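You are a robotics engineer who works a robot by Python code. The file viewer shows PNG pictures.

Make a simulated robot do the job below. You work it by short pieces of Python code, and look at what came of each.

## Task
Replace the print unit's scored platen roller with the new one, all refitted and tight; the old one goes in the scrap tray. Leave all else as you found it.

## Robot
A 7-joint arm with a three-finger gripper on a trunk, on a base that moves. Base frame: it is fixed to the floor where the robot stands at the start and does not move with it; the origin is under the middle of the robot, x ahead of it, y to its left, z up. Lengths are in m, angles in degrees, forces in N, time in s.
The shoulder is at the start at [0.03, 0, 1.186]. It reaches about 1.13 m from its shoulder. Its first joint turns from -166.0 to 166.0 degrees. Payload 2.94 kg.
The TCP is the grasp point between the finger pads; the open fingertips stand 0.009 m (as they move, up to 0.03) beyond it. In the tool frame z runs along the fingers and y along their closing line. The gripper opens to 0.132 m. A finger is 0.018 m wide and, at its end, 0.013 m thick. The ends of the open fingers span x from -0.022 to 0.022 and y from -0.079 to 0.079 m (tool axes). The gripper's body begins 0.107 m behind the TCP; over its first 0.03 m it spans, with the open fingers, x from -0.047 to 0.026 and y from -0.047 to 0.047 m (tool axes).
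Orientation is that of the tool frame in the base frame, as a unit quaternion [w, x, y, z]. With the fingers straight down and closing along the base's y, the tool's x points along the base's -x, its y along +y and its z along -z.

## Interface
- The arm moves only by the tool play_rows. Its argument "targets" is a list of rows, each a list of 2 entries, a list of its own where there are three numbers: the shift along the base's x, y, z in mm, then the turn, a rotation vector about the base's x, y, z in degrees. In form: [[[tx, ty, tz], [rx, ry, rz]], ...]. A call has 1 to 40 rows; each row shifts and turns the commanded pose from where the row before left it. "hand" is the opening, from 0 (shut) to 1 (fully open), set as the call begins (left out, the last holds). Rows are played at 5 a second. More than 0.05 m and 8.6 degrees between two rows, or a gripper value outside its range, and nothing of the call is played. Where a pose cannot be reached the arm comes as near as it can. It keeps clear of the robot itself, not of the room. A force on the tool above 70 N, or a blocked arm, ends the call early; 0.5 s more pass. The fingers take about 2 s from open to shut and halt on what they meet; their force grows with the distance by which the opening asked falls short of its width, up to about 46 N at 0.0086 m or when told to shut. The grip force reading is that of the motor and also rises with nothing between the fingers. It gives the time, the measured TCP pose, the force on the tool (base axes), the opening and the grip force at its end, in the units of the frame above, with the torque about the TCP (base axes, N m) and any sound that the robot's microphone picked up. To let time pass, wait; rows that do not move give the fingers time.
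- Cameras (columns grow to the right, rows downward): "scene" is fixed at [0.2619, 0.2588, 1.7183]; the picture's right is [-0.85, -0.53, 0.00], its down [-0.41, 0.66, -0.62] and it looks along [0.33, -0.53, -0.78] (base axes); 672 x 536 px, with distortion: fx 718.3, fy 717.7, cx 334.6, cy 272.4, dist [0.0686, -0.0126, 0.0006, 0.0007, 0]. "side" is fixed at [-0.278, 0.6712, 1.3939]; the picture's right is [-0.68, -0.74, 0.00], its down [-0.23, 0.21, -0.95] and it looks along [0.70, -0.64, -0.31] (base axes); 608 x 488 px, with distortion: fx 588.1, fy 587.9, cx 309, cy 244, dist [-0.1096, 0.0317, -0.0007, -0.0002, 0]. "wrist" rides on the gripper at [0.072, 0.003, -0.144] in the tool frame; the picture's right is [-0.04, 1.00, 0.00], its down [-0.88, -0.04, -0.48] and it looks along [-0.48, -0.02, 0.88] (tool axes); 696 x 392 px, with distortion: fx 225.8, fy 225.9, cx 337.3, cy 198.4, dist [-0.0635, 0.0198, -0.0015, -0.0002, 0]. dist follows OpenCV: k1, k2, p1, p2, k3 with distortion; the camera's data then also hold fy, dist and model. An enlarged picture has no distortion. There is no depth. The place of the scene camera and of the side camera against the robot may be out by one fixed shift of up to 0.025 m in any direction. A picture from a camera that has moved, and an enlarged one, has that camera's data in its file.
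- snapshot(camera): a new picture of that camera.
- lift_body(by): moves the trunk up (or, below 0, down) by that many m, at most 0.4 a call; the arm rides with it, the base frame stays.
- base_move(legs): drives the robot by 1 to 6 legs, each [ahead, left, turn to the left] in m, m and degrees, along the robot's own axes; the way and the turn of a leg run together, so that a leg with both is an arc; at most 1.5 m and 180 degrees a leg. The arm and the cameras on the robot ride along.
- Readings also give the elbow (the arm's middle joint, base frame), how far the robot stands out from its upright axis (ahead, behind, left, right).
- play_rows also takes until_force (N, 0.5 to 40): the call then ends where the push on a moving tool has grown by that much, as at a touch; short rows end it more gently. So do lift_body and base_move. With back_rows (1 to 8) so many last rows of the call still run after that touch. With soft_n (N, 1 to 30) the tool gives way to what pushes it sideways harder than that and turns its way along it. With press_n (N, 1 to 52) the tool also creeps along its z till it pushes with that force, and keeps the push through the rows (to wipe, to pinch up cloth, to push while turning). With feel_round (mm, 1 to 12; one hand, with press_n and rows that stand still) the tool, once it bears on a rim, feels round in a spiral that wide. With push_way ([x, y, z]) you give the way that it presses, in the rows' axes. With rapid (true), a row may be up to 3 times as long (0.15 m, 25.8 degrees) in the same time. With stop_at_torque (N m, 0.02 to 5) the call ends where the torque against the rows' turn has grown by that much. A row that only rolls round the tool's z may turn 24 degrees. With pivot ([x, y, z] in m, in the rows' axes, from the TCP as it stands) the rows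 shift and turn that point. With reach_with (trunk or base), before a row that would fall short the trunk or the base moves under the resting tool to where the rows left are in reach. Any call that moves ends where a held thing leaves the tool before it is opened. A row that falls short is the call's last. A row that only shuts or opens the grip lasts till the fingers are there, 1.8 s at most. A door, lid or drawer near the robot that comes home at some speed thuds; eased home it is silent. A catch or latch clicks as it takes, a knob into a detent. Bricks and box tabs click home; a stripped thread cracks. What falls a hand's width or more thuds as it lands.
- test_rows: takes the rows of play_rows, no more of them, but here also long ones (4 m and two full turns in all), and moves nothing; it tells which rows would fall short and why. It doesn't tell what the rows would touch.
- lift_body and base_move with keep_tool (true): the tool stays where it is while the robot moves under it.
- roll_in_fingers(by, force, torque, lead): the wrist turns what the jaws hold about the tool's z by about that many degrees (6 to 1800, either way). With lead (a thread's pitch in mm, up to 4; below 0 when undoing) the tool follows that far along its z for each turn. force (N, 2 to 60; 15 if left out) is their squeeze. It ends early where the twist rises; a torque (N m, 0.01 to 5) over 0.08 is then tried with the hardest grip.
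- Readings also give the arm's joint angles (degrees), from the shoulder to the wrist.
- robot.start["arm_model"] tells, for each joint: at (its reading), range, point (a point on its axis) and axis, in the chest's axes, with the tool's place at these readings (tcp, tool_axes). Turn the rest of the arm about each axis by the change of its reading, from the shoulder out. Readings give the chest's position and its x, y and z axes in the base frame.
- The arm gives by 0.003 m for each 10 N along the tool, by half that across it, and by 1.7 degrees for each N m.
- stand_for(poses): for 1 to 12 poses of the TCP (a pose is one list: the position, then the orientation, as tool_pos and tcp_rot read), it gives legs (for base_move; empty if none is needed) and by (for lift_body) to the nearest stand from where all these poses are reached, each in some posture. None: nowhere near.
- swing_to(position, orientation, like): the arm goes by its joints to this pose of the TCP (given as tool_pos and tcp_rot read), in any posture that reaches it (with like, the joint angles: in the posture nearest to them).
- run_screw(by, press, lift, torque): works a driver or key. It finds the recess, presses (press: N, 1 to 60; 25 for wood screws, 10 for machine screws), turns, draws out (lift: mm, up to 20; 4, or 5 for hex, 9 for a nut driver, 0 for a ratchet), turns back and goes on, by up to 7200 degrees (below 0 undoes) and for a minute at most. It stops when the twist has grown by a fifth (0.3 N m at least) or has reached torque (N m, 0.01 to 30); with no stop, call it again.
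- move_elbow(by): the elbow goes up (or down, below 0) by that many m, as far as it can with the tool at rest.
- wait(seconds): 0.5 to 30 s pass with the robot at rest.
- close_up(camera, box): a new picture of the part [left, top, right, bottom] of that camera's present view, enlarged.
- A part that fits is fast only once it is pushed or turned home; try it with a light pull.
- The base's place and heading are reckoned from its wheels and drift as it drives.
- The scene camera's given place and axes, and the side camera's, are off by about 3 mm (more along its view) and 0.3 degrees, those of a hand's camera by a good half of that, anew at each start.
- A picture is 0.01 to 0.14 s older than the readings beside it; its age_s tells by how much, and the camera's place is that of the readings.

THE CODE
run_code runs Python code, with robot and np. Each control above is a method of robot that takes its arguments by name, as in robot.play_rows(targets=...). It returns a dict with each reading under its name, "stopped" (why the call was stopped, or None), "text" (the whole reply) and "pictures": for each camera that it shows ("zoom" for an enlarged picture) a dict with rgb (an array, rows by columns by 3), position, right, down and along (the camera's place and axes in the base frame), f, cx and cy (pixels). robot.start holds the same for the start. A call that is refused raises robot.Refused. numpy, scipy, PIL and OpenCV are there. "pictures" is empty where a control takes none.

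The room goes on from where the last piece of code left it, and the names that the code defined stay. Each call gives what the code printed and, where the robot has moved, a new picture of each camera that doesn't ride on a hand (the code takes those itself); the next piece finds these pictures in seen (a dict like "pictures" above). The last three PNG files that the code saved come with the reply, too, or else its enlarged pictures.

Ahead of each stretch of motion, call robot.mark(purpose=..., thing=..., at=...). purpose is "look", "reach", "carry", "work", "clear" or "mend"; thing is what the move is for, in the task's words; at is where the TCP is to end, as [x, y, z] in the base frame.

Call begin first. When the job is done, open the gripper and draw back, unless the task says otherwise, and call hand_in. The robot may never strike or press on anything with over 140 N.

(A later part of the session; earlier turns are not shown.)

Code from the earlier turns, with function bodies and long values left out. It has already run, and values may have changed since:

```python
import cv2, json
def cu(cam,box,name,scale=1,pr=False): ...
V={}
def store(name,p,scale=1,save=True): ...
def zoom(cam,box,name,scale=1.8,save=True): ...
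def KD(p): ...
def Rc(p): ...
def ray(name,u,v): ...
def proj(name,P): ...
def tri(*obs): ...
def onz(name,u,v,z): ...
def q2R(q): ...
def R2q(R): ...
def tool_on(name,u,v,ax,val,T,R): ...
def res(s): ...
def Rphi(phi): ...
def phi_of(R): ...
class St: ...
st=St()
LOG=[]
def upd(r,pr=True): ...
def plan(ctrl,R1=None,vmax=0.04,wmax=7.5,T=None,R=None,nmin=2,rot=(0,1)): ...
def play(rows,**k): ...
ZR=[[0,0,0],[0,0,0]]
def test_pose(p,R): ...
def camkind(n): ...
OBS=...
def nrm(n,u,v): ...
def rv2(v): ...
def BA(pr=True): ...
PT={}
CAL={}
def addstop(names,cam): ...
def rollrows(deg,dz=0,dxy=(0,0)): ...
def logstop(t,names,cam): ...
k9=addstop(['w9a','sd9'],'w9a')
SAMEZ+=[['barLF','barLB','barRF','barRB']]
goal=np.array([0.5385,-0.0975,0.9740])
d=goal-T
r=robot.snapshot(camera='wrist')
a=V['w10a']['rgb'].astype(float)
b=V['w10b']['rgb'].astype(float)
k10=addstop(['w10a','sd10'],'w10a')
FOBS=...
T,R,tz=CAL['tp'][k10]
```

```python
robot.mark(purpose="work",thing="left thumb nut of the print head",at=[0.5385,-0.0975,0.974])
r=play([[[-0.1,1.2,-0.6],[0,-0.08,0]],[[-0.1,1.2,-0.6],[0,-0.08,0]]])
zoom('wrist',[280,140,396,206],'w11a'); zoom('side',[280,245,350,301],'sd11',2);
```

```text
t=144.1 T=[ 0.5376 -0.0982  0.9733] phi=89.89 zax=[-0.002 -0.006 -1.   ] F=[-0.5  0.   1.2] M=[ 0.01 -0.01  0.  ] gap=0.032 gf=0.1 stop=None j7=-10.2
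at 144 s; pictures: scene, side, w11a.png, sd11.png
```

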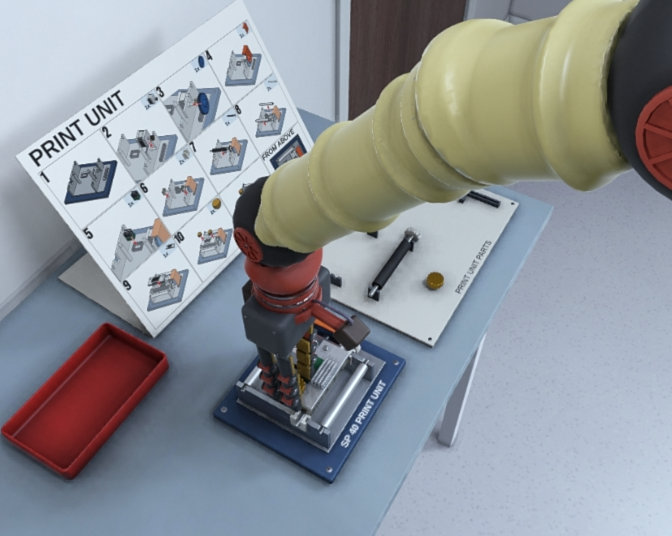

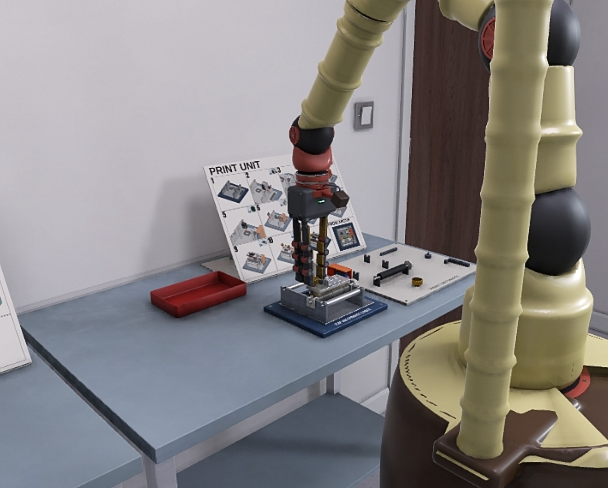

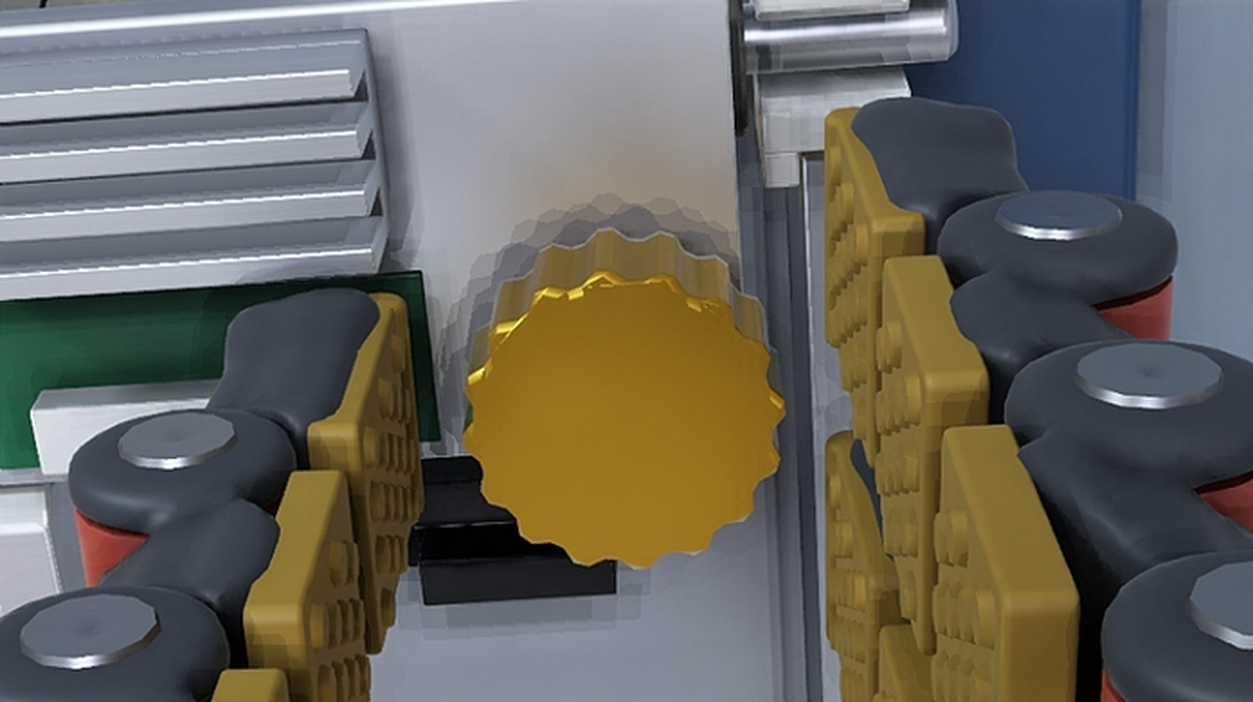

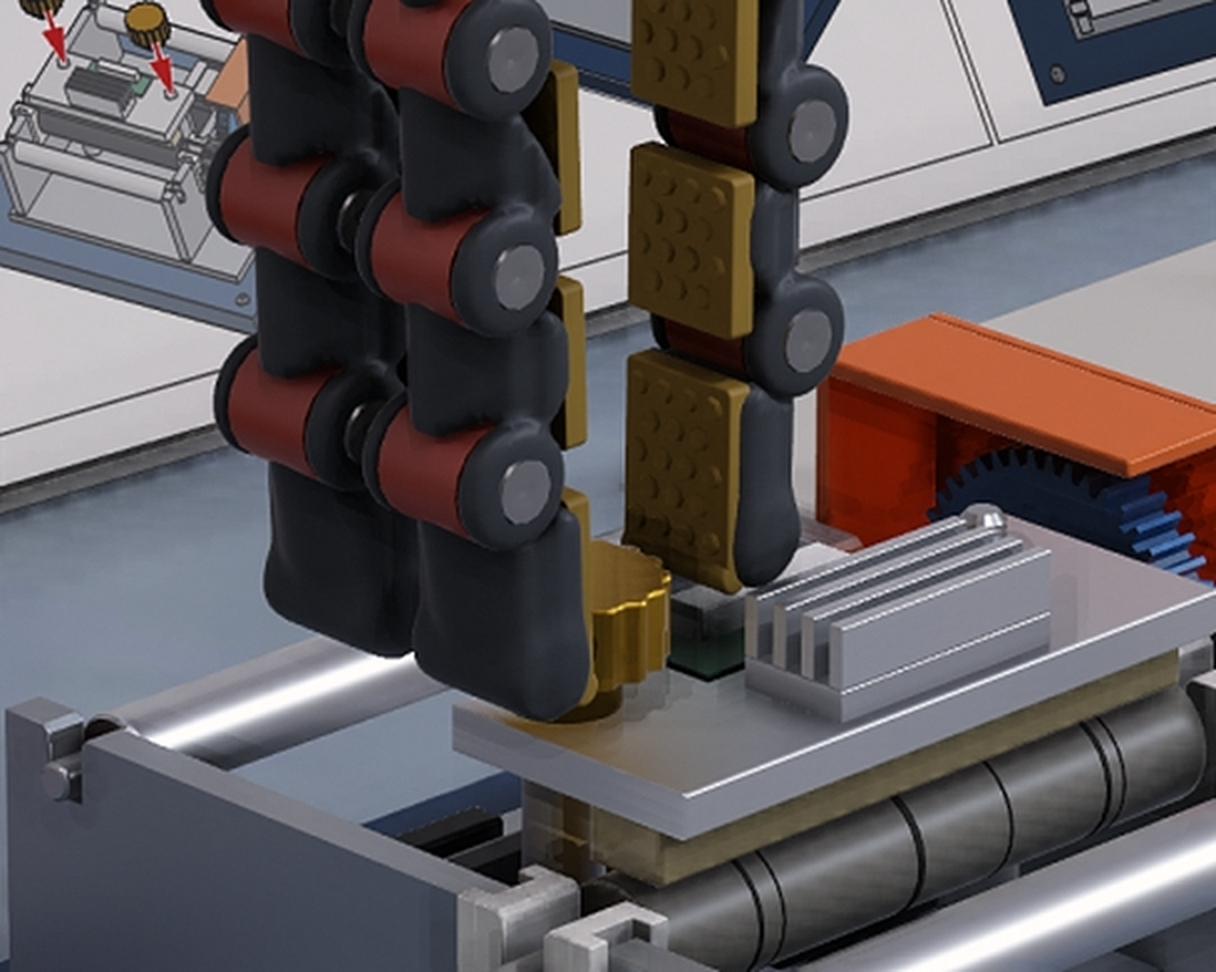

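```python
r=play([[[0.3,0,0.1],[0,0,0]],ZR,ZR,ZR,ZR],hand=0.1)
r=play([[[0,0,0],[0,0,3]]]); print(r['text'].split('\n')[-1])
r=play(rollrows(132,0.6),stop_at_torque=0.3); print(r['text'])
zoom('wrist',[280,140,396,206],'w12a'); zoom('side',[280,245,350,301],'sd12',2);
```

```text
t=146.3 T=[ 0.5378 -0.0989  0.9727] phi=89.89 zax=[-0.    -0.008 -1.   ] F=[ 0.2 -1.6 -0.2] M=[-0.03  0.02  0.05] gap=0.0236 gf=42.3 stop=None j7=-10.5
t=146.8 T=[ 0.5379 -0.0989  0.9727] phi=92.64 zax=[ 0.0001 -0.004  -1.    ] F=[-0.2 -3.4 -0.1] M=[ 0.   0.  -0.1] gap=0.0236 gf=42.2 stop=None j7=-12.9
chest axes: [[1.0, -0.0001, -0.0041], [0.0001, 1.0, 0.0004], [0.0041, -0.0004, 1.0]]
t=148.6 T=[ 0.5398 -0.0983  0.9755] phi=-134.92 zax=[ 0.0037 -0.0015 -1.    ] F=[ 1.6 -3.  -0.5] M=[-0.06 -0.01 -0.04] gap=0.0236 gf=42.3 stop=None j7=-145.9
clock: 148.6
tool_pos: [0.5398, -0.0983, 0.9755]
tcp_rot: [0.0, 0.924, -0.382, 0.002]
ft_force: [1.6, -3.0, -0.5]
ft_torque: [-0.06, -0.01, -0.04]
finger_gap: 0.0236
grasp_force: 42.3
joint angles: [10.9, 9.1, 34.7, 97.2, -0.1, 38.6, -145.9]
elbow: [0.2448, -0.0417, 1.5404]
joints allow a turn about the tool's z of: [310.0, -20.0]
trunk travel left (down, up): [-0.25, 0.29]
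robot x, y, heading: [-0.0015, -0.0002, -0.0]
stands out: [0.612, 0.27, 0.27, 0.27]
chest position: [0.0053, -0.0019, 1.1859]
chest axes: [[1.0, 0.0, -0.0044], [0.0, 1.0, 0.0003], [0.0044, -0.0003, 1.0]]
at 149 s; pictures: scene, side, w12a.png, sd12.png
```

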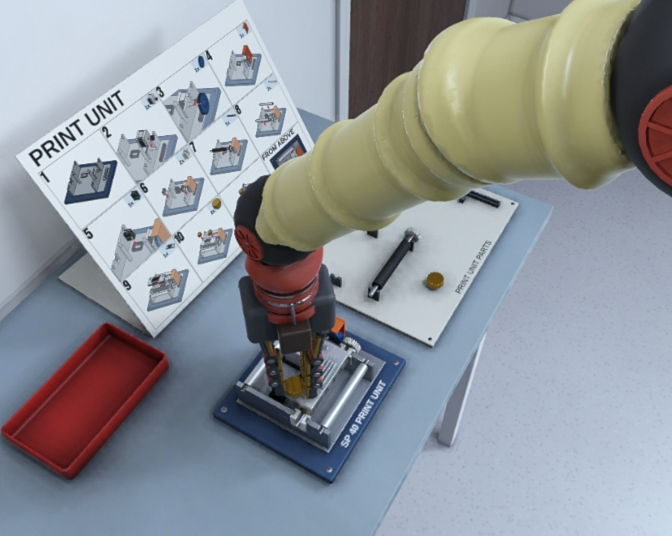

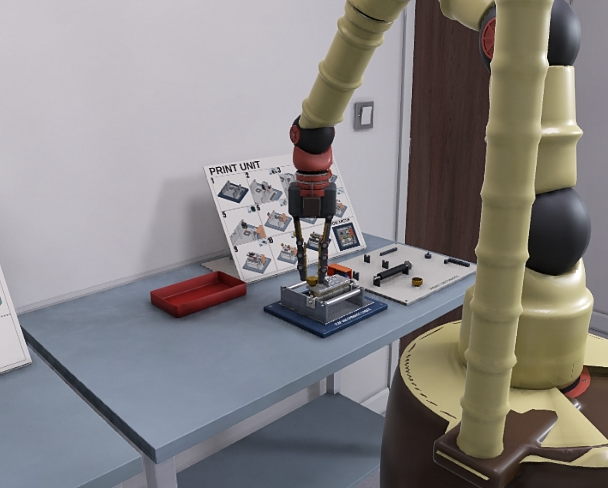

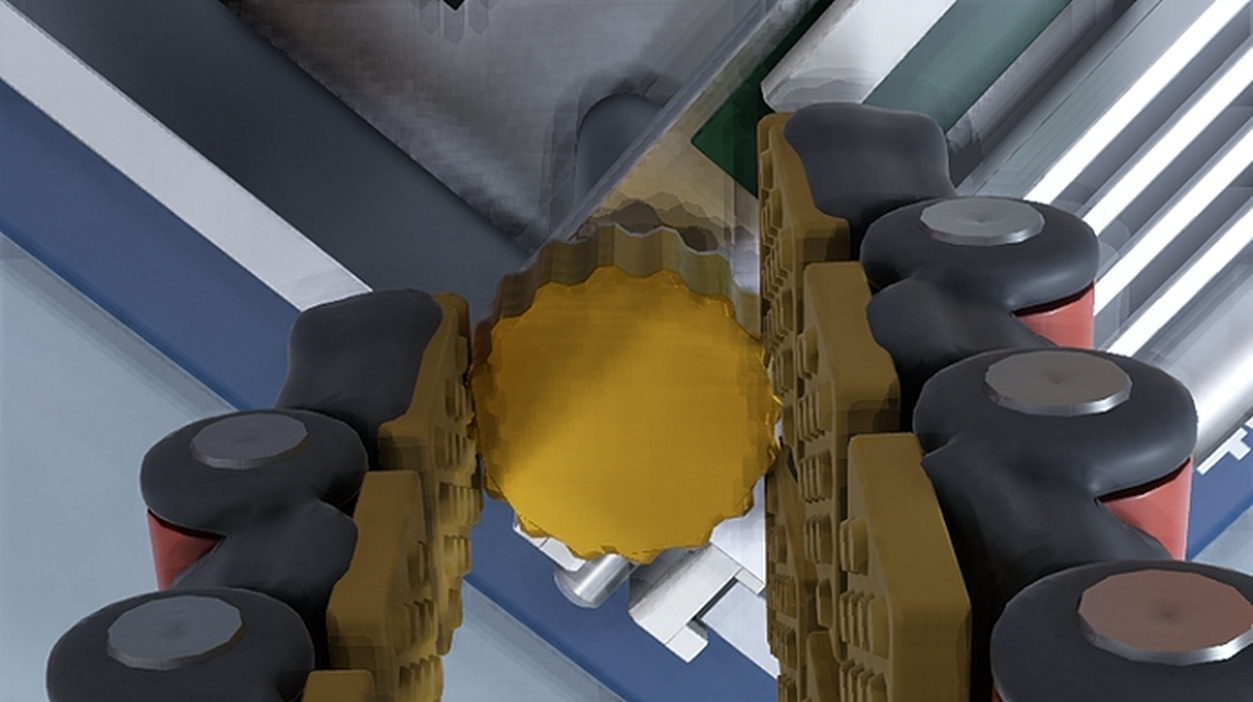

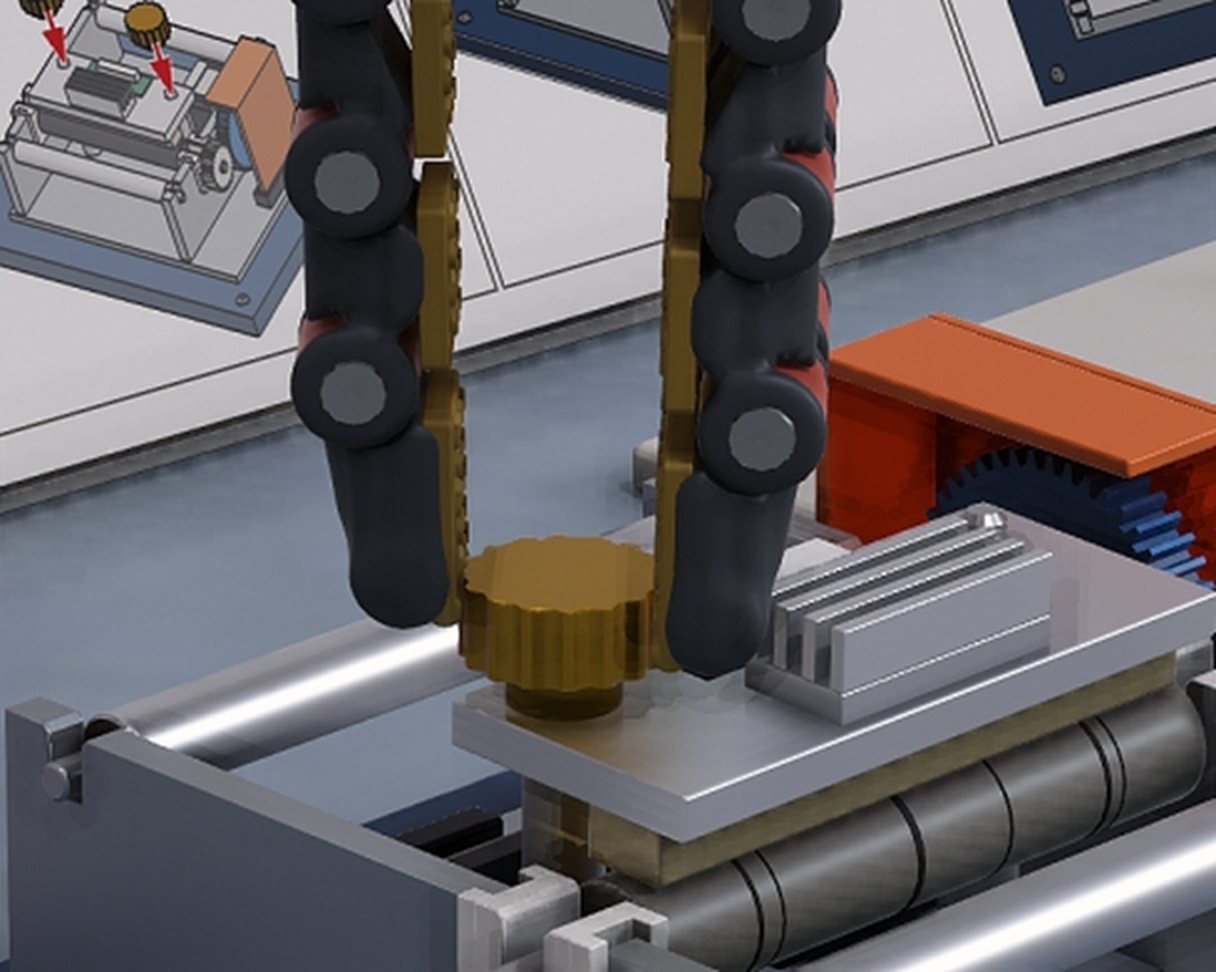

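```python
r=play([ZR]+rollrows(-285,0.2),hand=0.25,stop_at_torque=0.3)
zoom('wrist',[280,140,396,206],'w13a'); zoom('side',[280,245,350,301],'sd13',2);
```

```text
t=152.7 T=[ 0.5379 -0.0973  0.9737] phi=-60.09 zax=[-0.004   0.0072 -1.    ] F=[-0.9 -0.3  0.1] M=[ 0.   -0.01 -0.02] gap=0.0331 gf=0.1 stop=None j7=138.3
at 153 s; pictures: scene, side, w13a.png, sd13.png
```

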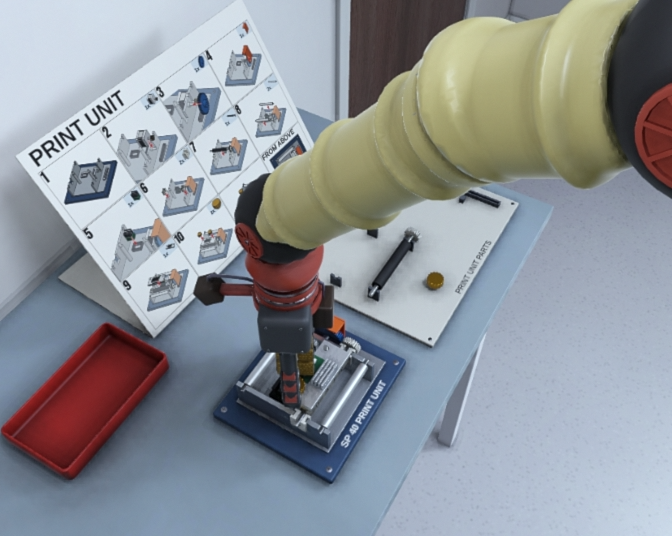

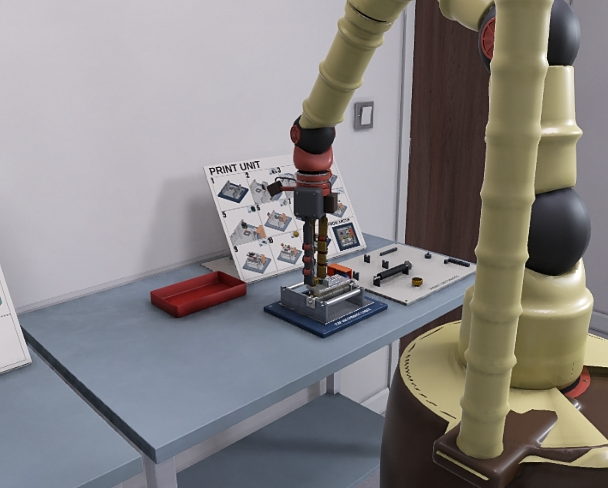

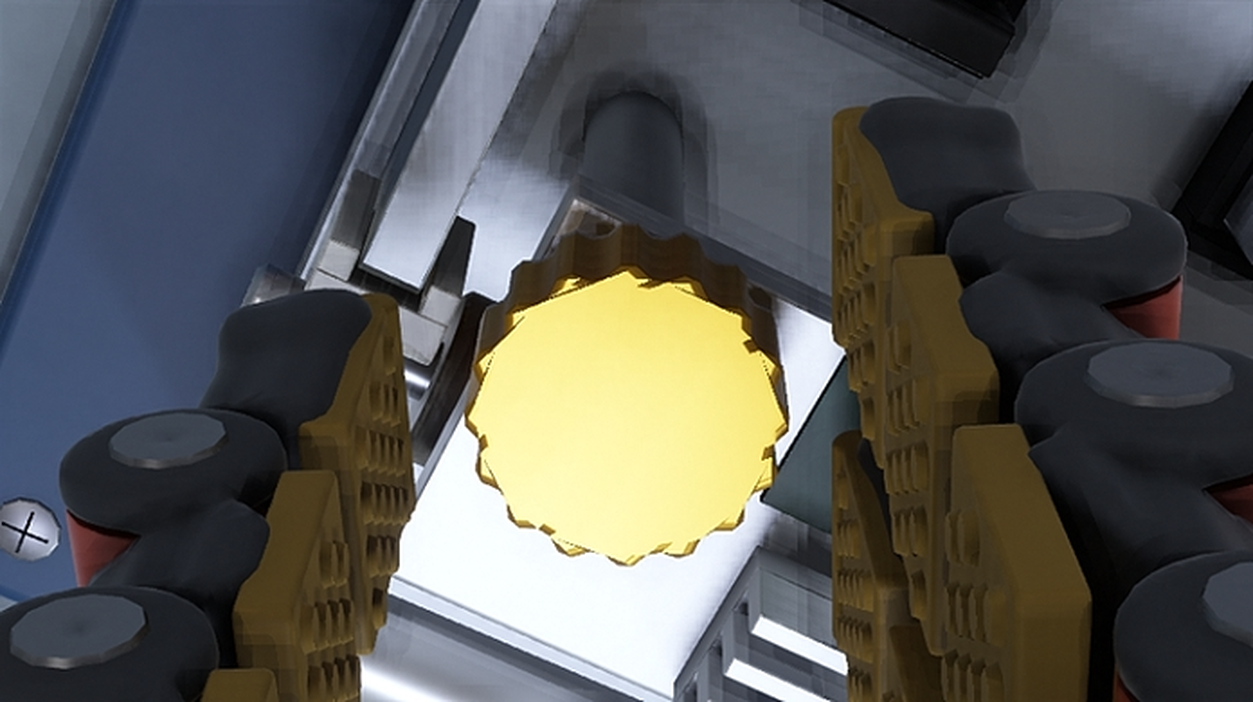

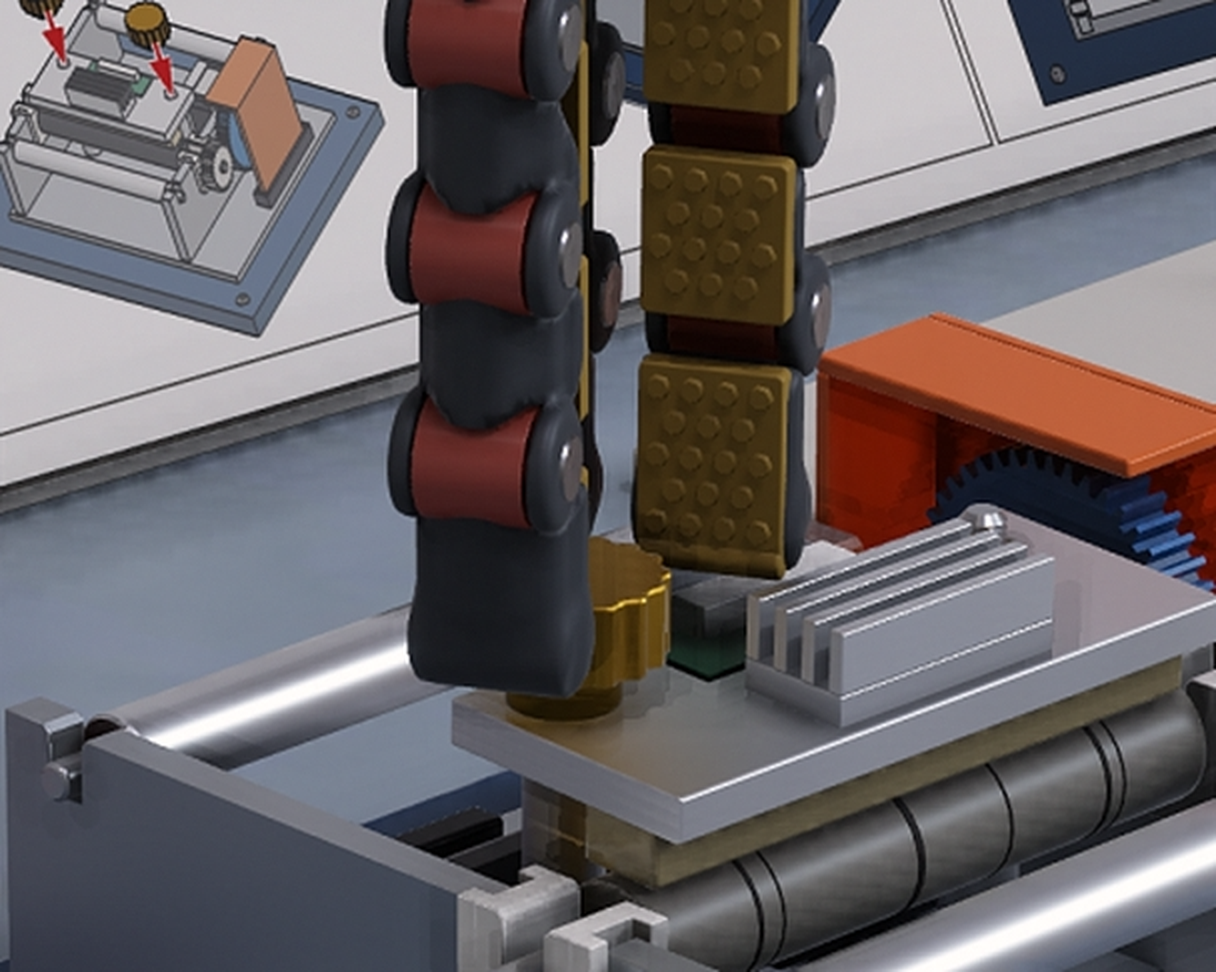

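```python
def stroke(deg,dz,hand=0.13):
    r=play([ZR],hand=hand)
    assert 0.021<r['finger_gap']<0.026,'no nut'
    r=play(rollrows(deg,dz),stop_at_torque=0.3)
    assert r['stopped'] is None
    return r
def back(deg,dz=0):
    r=play([ZR]+rollrows(deg,dz),hand=0.25,stop_at_torque=0.3)
    assert r['stopped'] is None
    return r
stroke(285,0.8); back(-285,0); stroke(285,0.6); back(-285,0)
zoom('wrist',[280,140,396,206],'w14a'); zoom('side',[280,245,350,301],'sd14',2);
```

```text
t=154.5 T=[ 0.5398 -0.0967  0.9737] phi=-60.09 zax=[-0.003   0.0033 -1.    ] F=[-1.2  1.5  1.2] M=[-0.01 -0.02  0.  ] gap=0.0237 gf=25.9 stop=None j7=138.6
t=157.7 T=[ 0.5393 -0.0985  0.9743] phi=-134.67 zax=[ 0.0045  0.0003 -1.    ] F=[ 1.5 -1.2 -2.9] M=[ 0.   -0.03 -0.05] gap=0.0237 gf=26.1 stop=None j7=-146.5
t=162.4 T=[ 0.539  -0.0975  0.9752] phi=-59.98 zax=[-0.0103  0.0076 -0.9999] F=[-0.3  0.   0.5] M=[ 0.    0.   -0.01] gap=0.033 gf=0.1 stop=None j7=138.5
t=163.7 T=[ 0.5381 -0.0982  0.974 ] phi=-60.09 zax=[-0.003   0.0033 -1.    ] F=[-1.9  2.3  0.4] M=[ 0.    0.05 -0.01] gap=0.0234 gf=26.1 stop=None j7=138.7
t=166.8 T=[ 0.5387 -0.0969  0.9746] phi=-134.77 zax=[ 0.0008  0.0018 -1.    ] F=[-0.6  1.6 -0.5] M=[ 0.14 -0.02  0.04] gap=0.0234 gf=25.6 stop=None j7=-146.4
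t=170.7 T=[ 0.5389 -0.0974  0.9749] phi=-60.57 zax=[-0.0054  0.0048 -1.    ] F=[-0.9  0.5 -0.3] M=[0.01 0.   0.  ] gap=0.0331 gf=0.1 stop=None j7=139.0
at 171 s; pictures: scene, side, w14a.png, sd14.png
```

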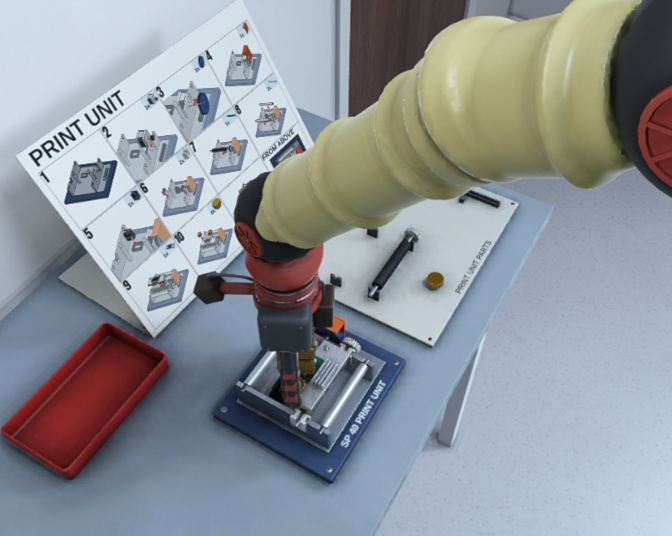

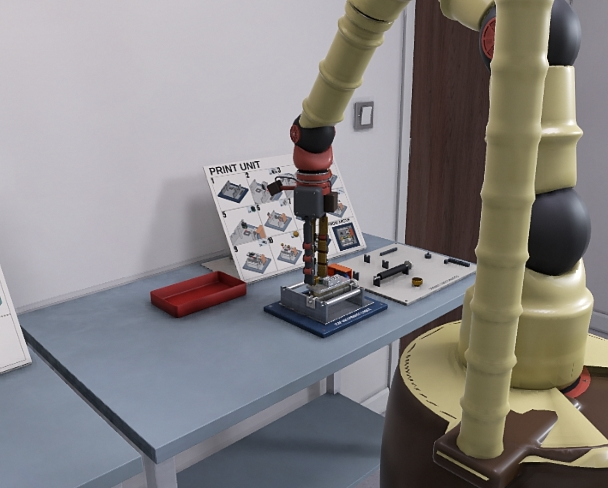

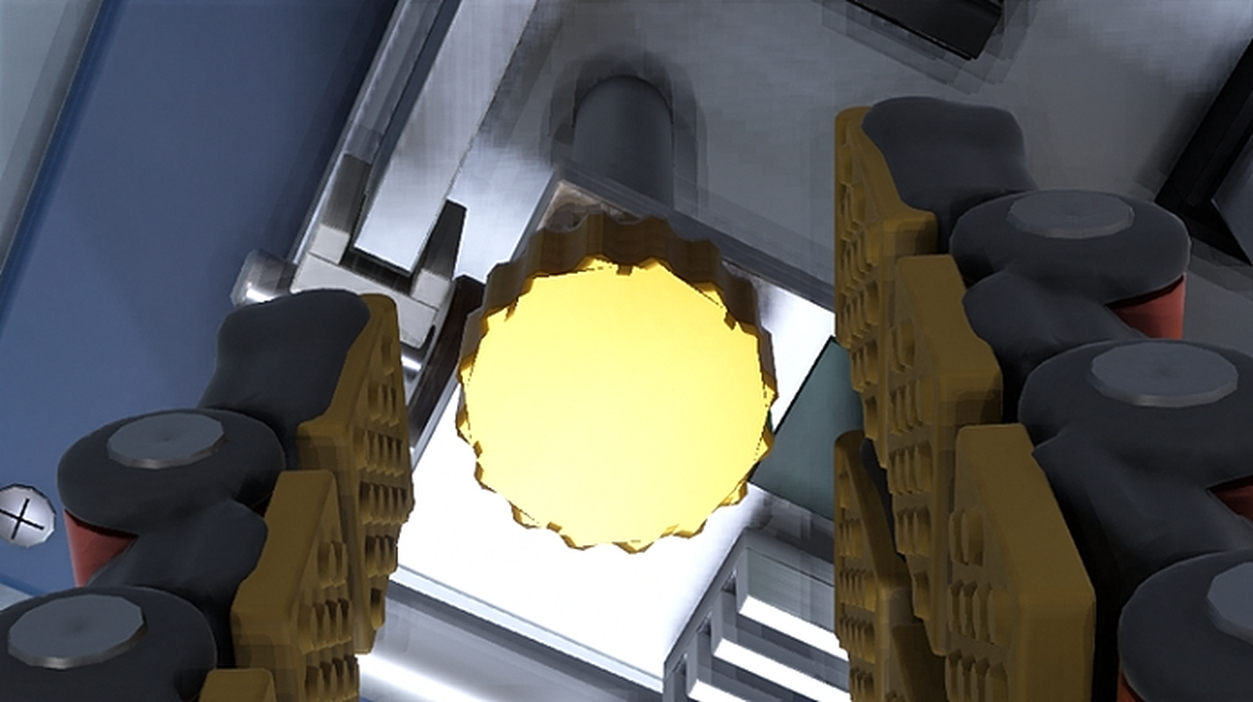

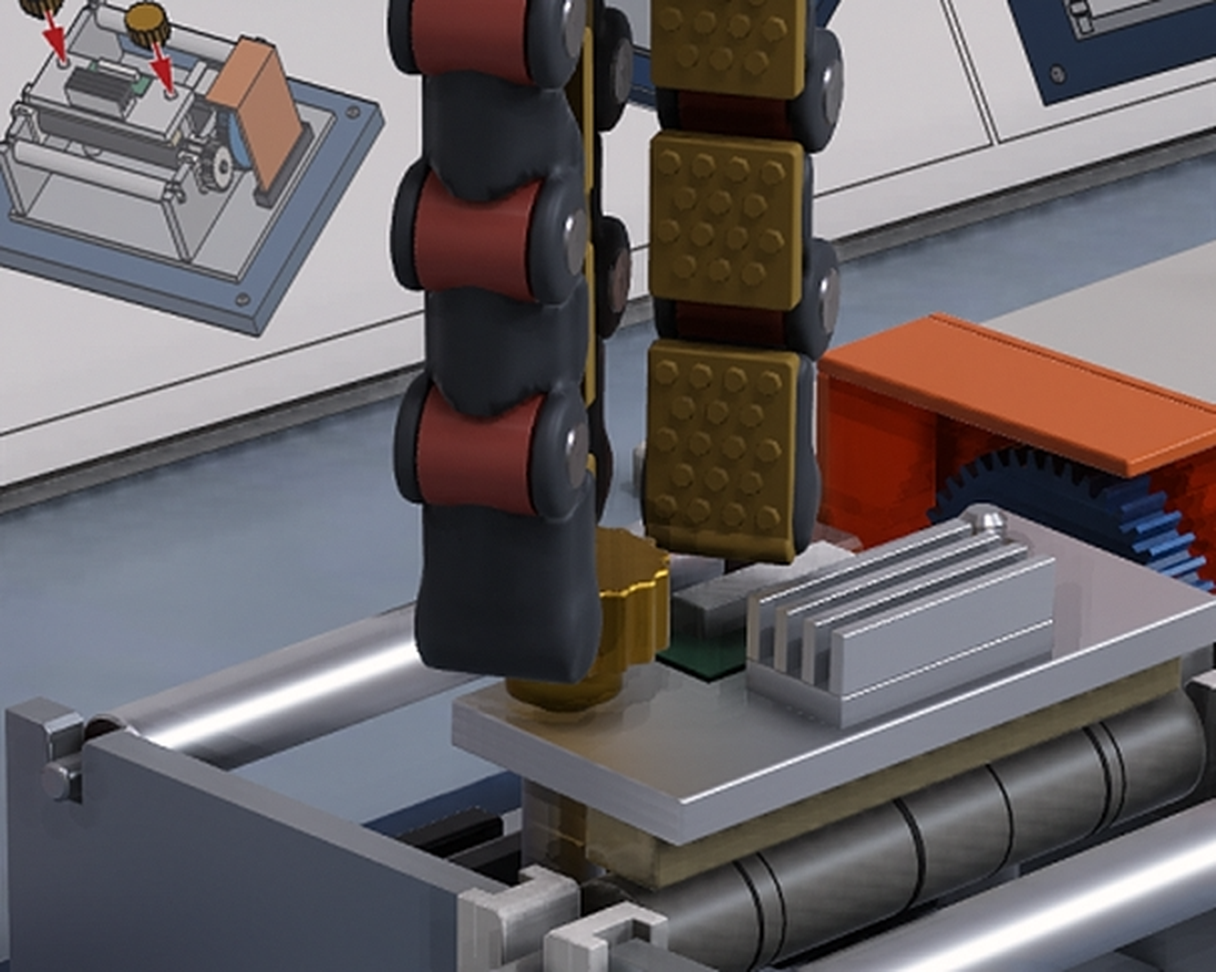

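```python
stroke(285,0.4); back(-285,-0.6)
stroke(285,2.0)
r=robot.wait(seconds=0.5); upd(r); print(r.get('mean force'))
zoom('wrist',[280,140,396,206],'w15a'); zoom('side',[280,245,350,301],'sd15',2);
```

```text
t=172.1 T=[ 0.5391 -0.0971  0.9753] phi=-59.84 zax=[-0.0084  0.0081 -0.9999] F=[-0.9  0.2  1.4] M=[ 0.02 -0.06  0.04] gap=0.0232 gf=26.1 stop=None j7=138.3
t=175.4 T=[ 0.5384 -0.0979  0.9757] phi=-134.77 zax=[ 0.0004  0.0063 -1.    ] F=[-2.3 -1.3  2. ] M=[ 0.02 -0.07 -0.05] gap=0.0232 gf=26.5 stop=None j7=-146.6
t=179.5 T=[ 0.5399 -0.0971  0.9752] phi=-60.09 zax=[-0.0059  0.0067 -1.    ] F=[ 0.5  1.1 -0.1] M=[-0.04  0.02  0.  ] gap=0.0333 gf=0.1 stop=None j7=138.9
t=180.8 T=[ 0.5395 -0.0961  0.9745] phi=-60.09 zax=[-0.0079  0.0062 -0.9999] F=[-0.3  1.3  0.3] M=[ 0.03 -0.02  0.03] gap=0.0236 gf=26.8 stop=None j7=138.8
t=184.2 T=[ 0.5395 -0.0981  0.9754] phi=-134.67 zax=[ 0.0015  0.0037 -1.    ] F=[ 3.5 -2.2 -6.7] M=[-0.09 -0.09  0.  ] gap=0.0236 gf=26.5 stop=None j7=-146.7
t=184.7 T=[ 0.5395 -0.0981  0.9754] phi=-134.67 zax=[ 0.0015  0.0037 -1.    ] F=[ 3.1 -2.7 -6.8] M=[-0.11 -0.07  0.  ] gap=0.0236 gf=26.1 stop=None j7=-146.7
[2.91, -3.04, -7.09]
at 185 s; pictures: scene, side, w15a.png, sd15.png
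```

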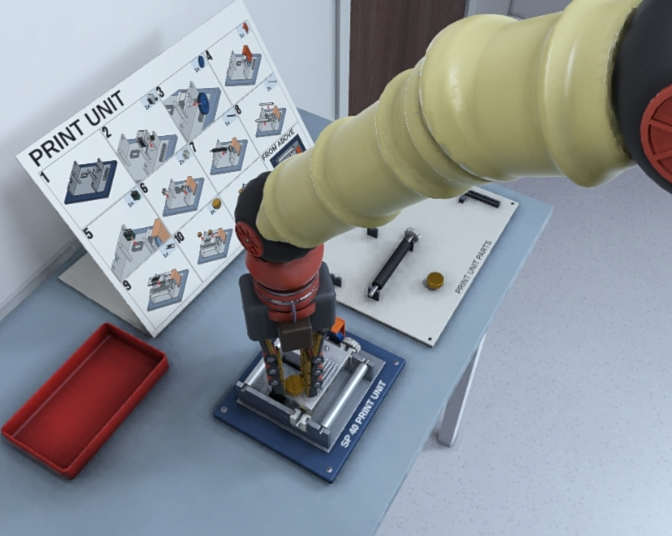

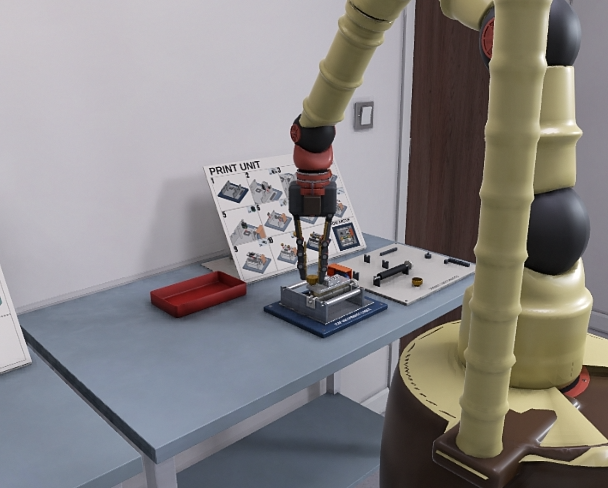

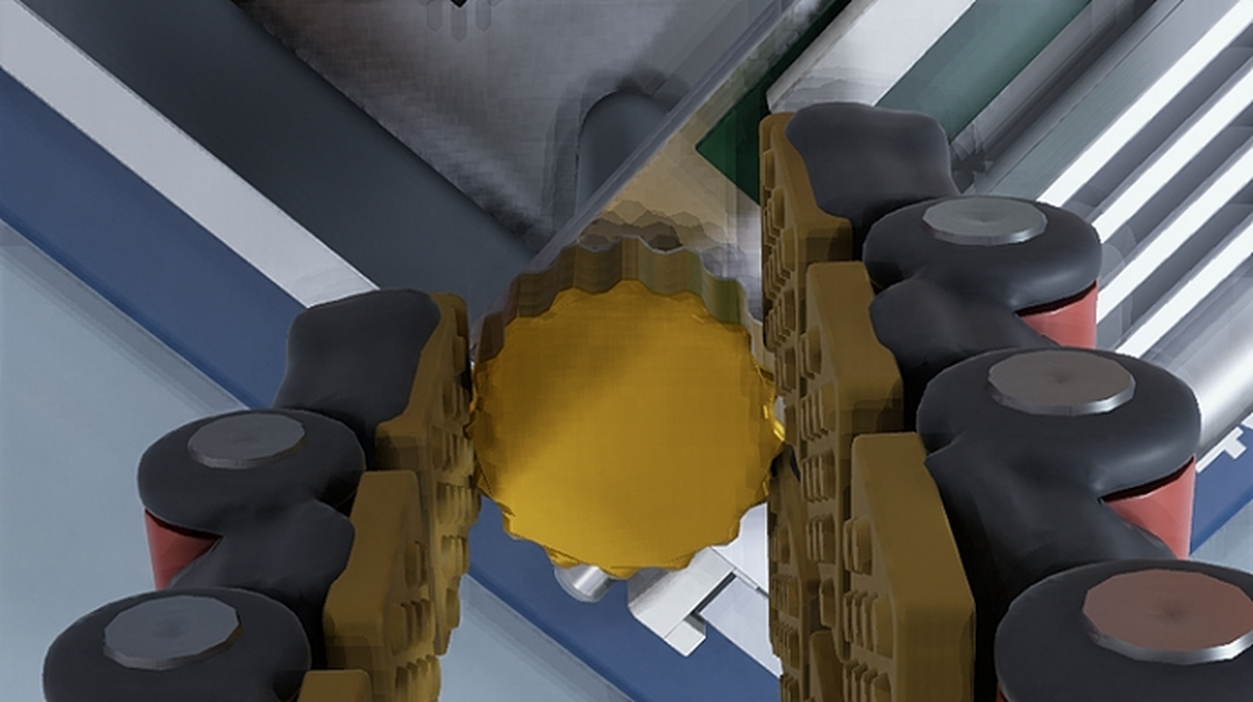

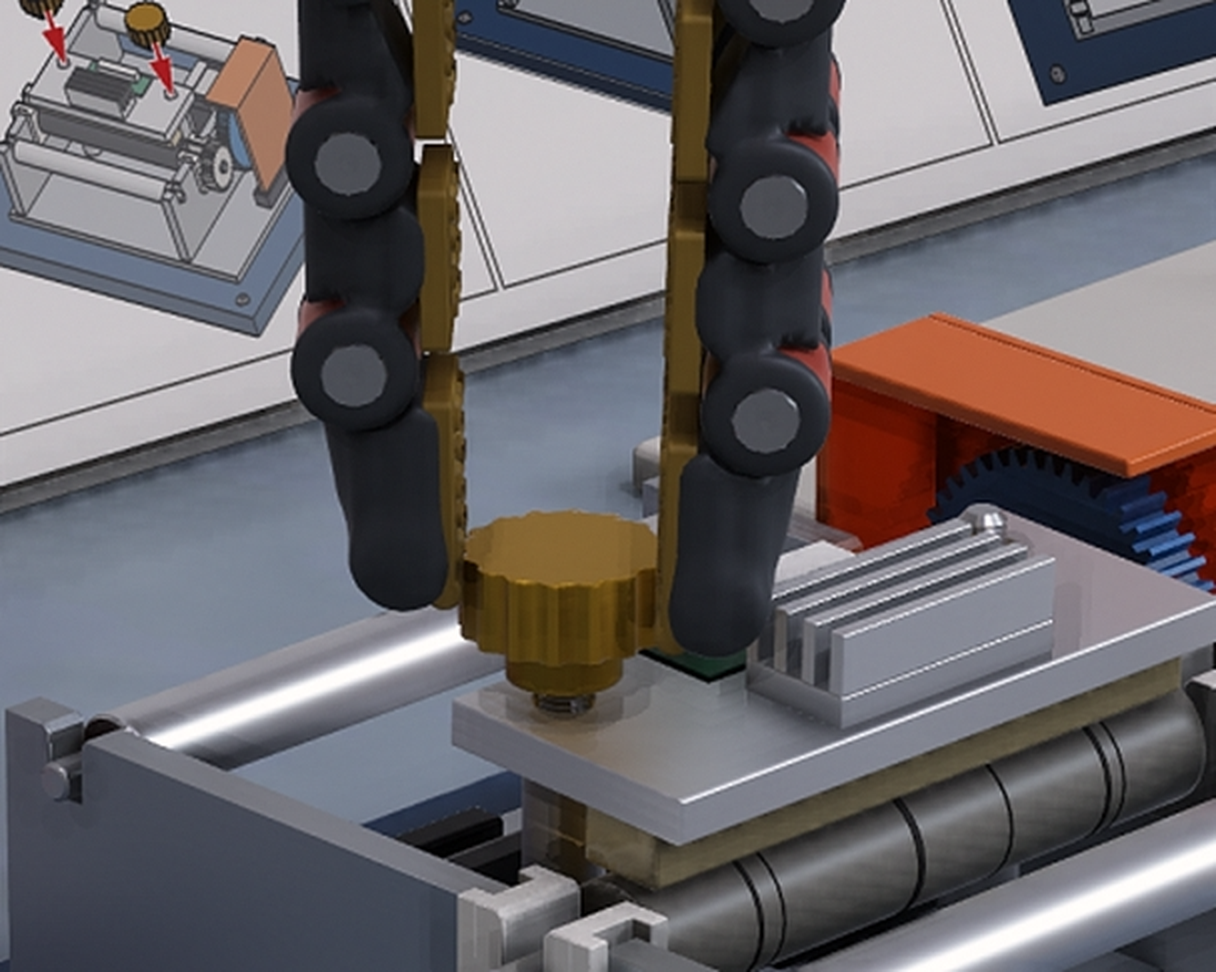

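```python
back(-285,-1.4)
stroke(285,2.2)
zoom('side',[280,245,350,301],'sd16',2);
```

```text
t=189.6 T=[ 0.5407 -0.0984  0.9763] phi=-60.09 zax=[-0.0035  0.0053 -1.    ] F=[ 0.2  0.  -0.3] M=[0.   0.03 0.  ] gap=0.0325 gf=0.0 stop=None j7=138.5
t=191.1 T=[ 0.5408 -0.0981  0.9763] phi=-60.09 zax=[-0.0049  0.0028 -1.    ] F=[-0.1  0.6 -0.5] M=[ 0.   -0.02 -0.01] gap=0.0232 gf=26.2 stop=None j7=138.7
t=194.4 T=[ 0.5394 -0.0974  0.9793] phi=-135.18 zax=[ 0.0023  0.0055 -1.    ] F=[-0.5 -0.4 -0.8] M=[ 0.   -0.02  0.01] gap=0.0232 gf=26.2 stop=None j7=-146.5
at 194 s; pictures: scene, side, sd16.png
```

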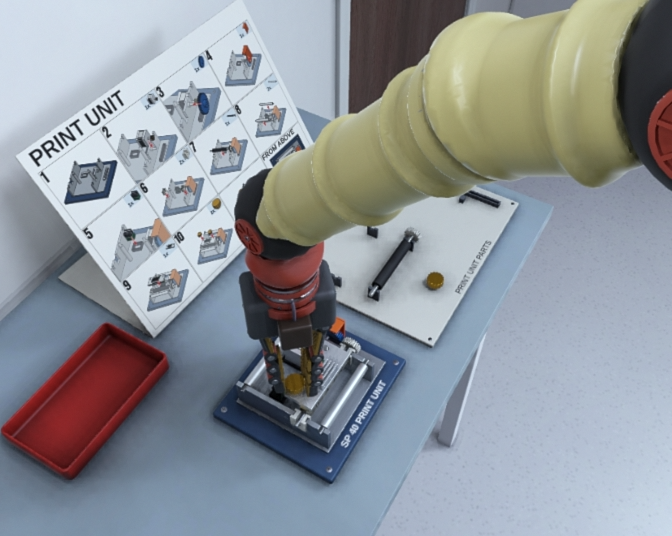

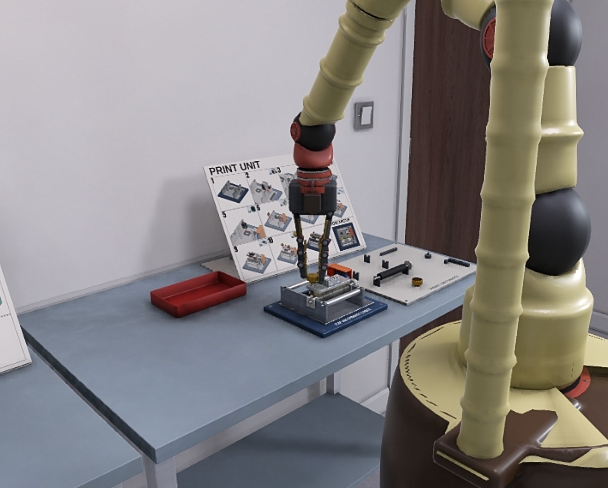

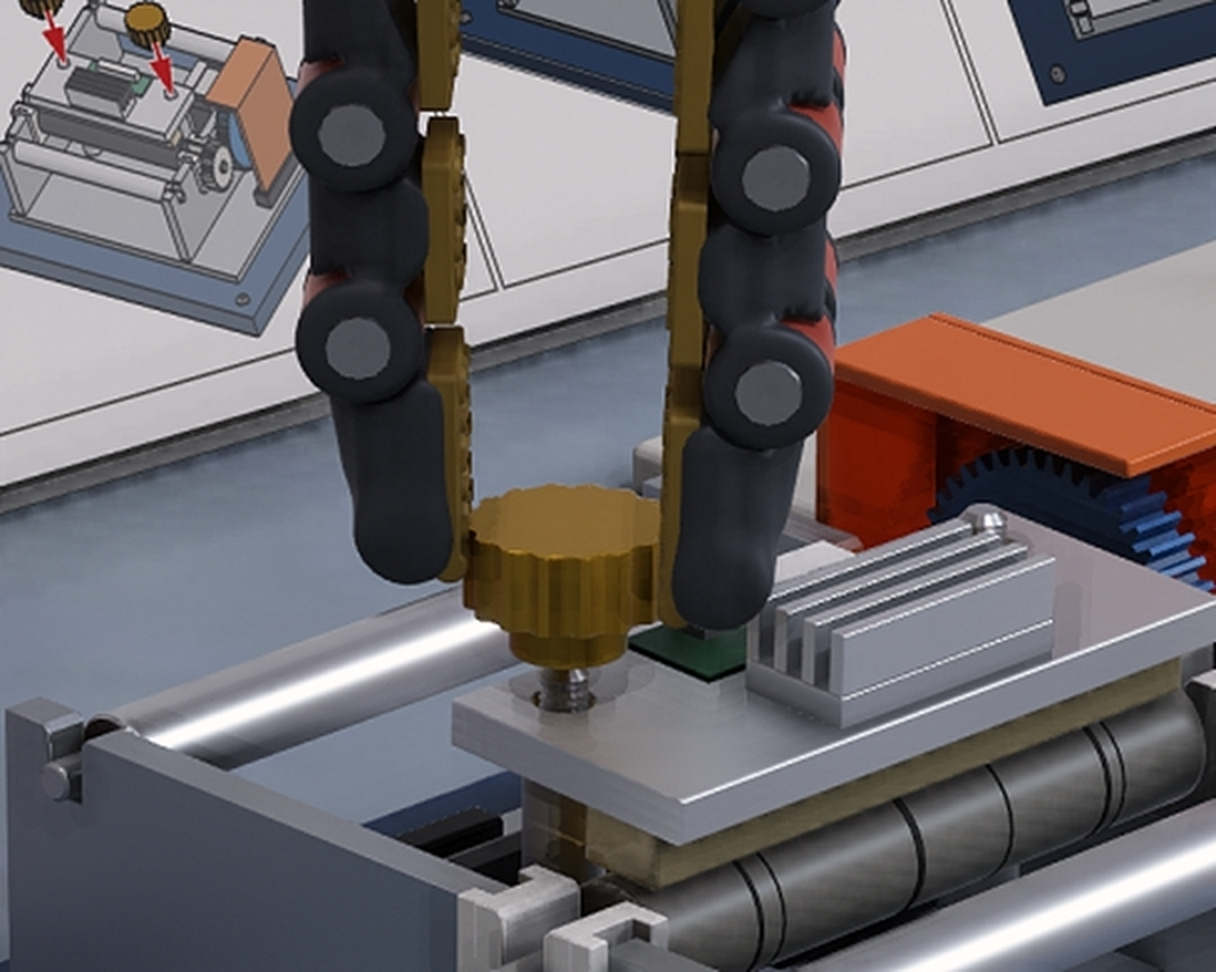

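```python
parkL=np.array([0.487,-0.325,0.9078])
robot.mark(purpose="carry",thing="left thumb nut of the print head",at=[float(a) for a in parkL])
T=st.T
rows=plan([(T[0],T[1],1.03),(0.50,-0.27,1.01),(parkL[0],parkL[1],1.0),parkL+[0,0,0.005]],Rphi(181.5),vmax=0.03,rot=(0.1,0.9))
r=play(rows)
r=play([[[0,0,-1.5],[0,0,0]]]*7,until_force=2.0)
zoom('side',[375,250,445,306],'sd17',2);
store('w17',robot.snapshot(camera='wrist')['pictures']['wrist'],1.8);
```

```text
t=198.1 T=[ 0.4854 -0.325   0.9144] phi=-178.22 zax=[-0.0056 -0.0029 -1.    ] F=[0.4 0.8 0.5] M=[-0.01 -0.03 -0.01] gap=0.0232 gf=26.0 stop=None j7=-126.8
t=199.6 T=[ 0.4864 -0.3243  0.9069] phi=-178.22 zax=[-0.0042 -0.0015 -1.    ] F=[-0.5 -0.4 -1. ] M=[-0.01 -0.01 -0.04] gap=0.0232 gf=26.0 stop=stopped in row 5: the force on the tool changed by as much as was asked; the commanded pose now lies on the row's line, as far along as the tool got j7=-126.8
at 200 s; pictures: scene, side, sd17.png, w17.png
```

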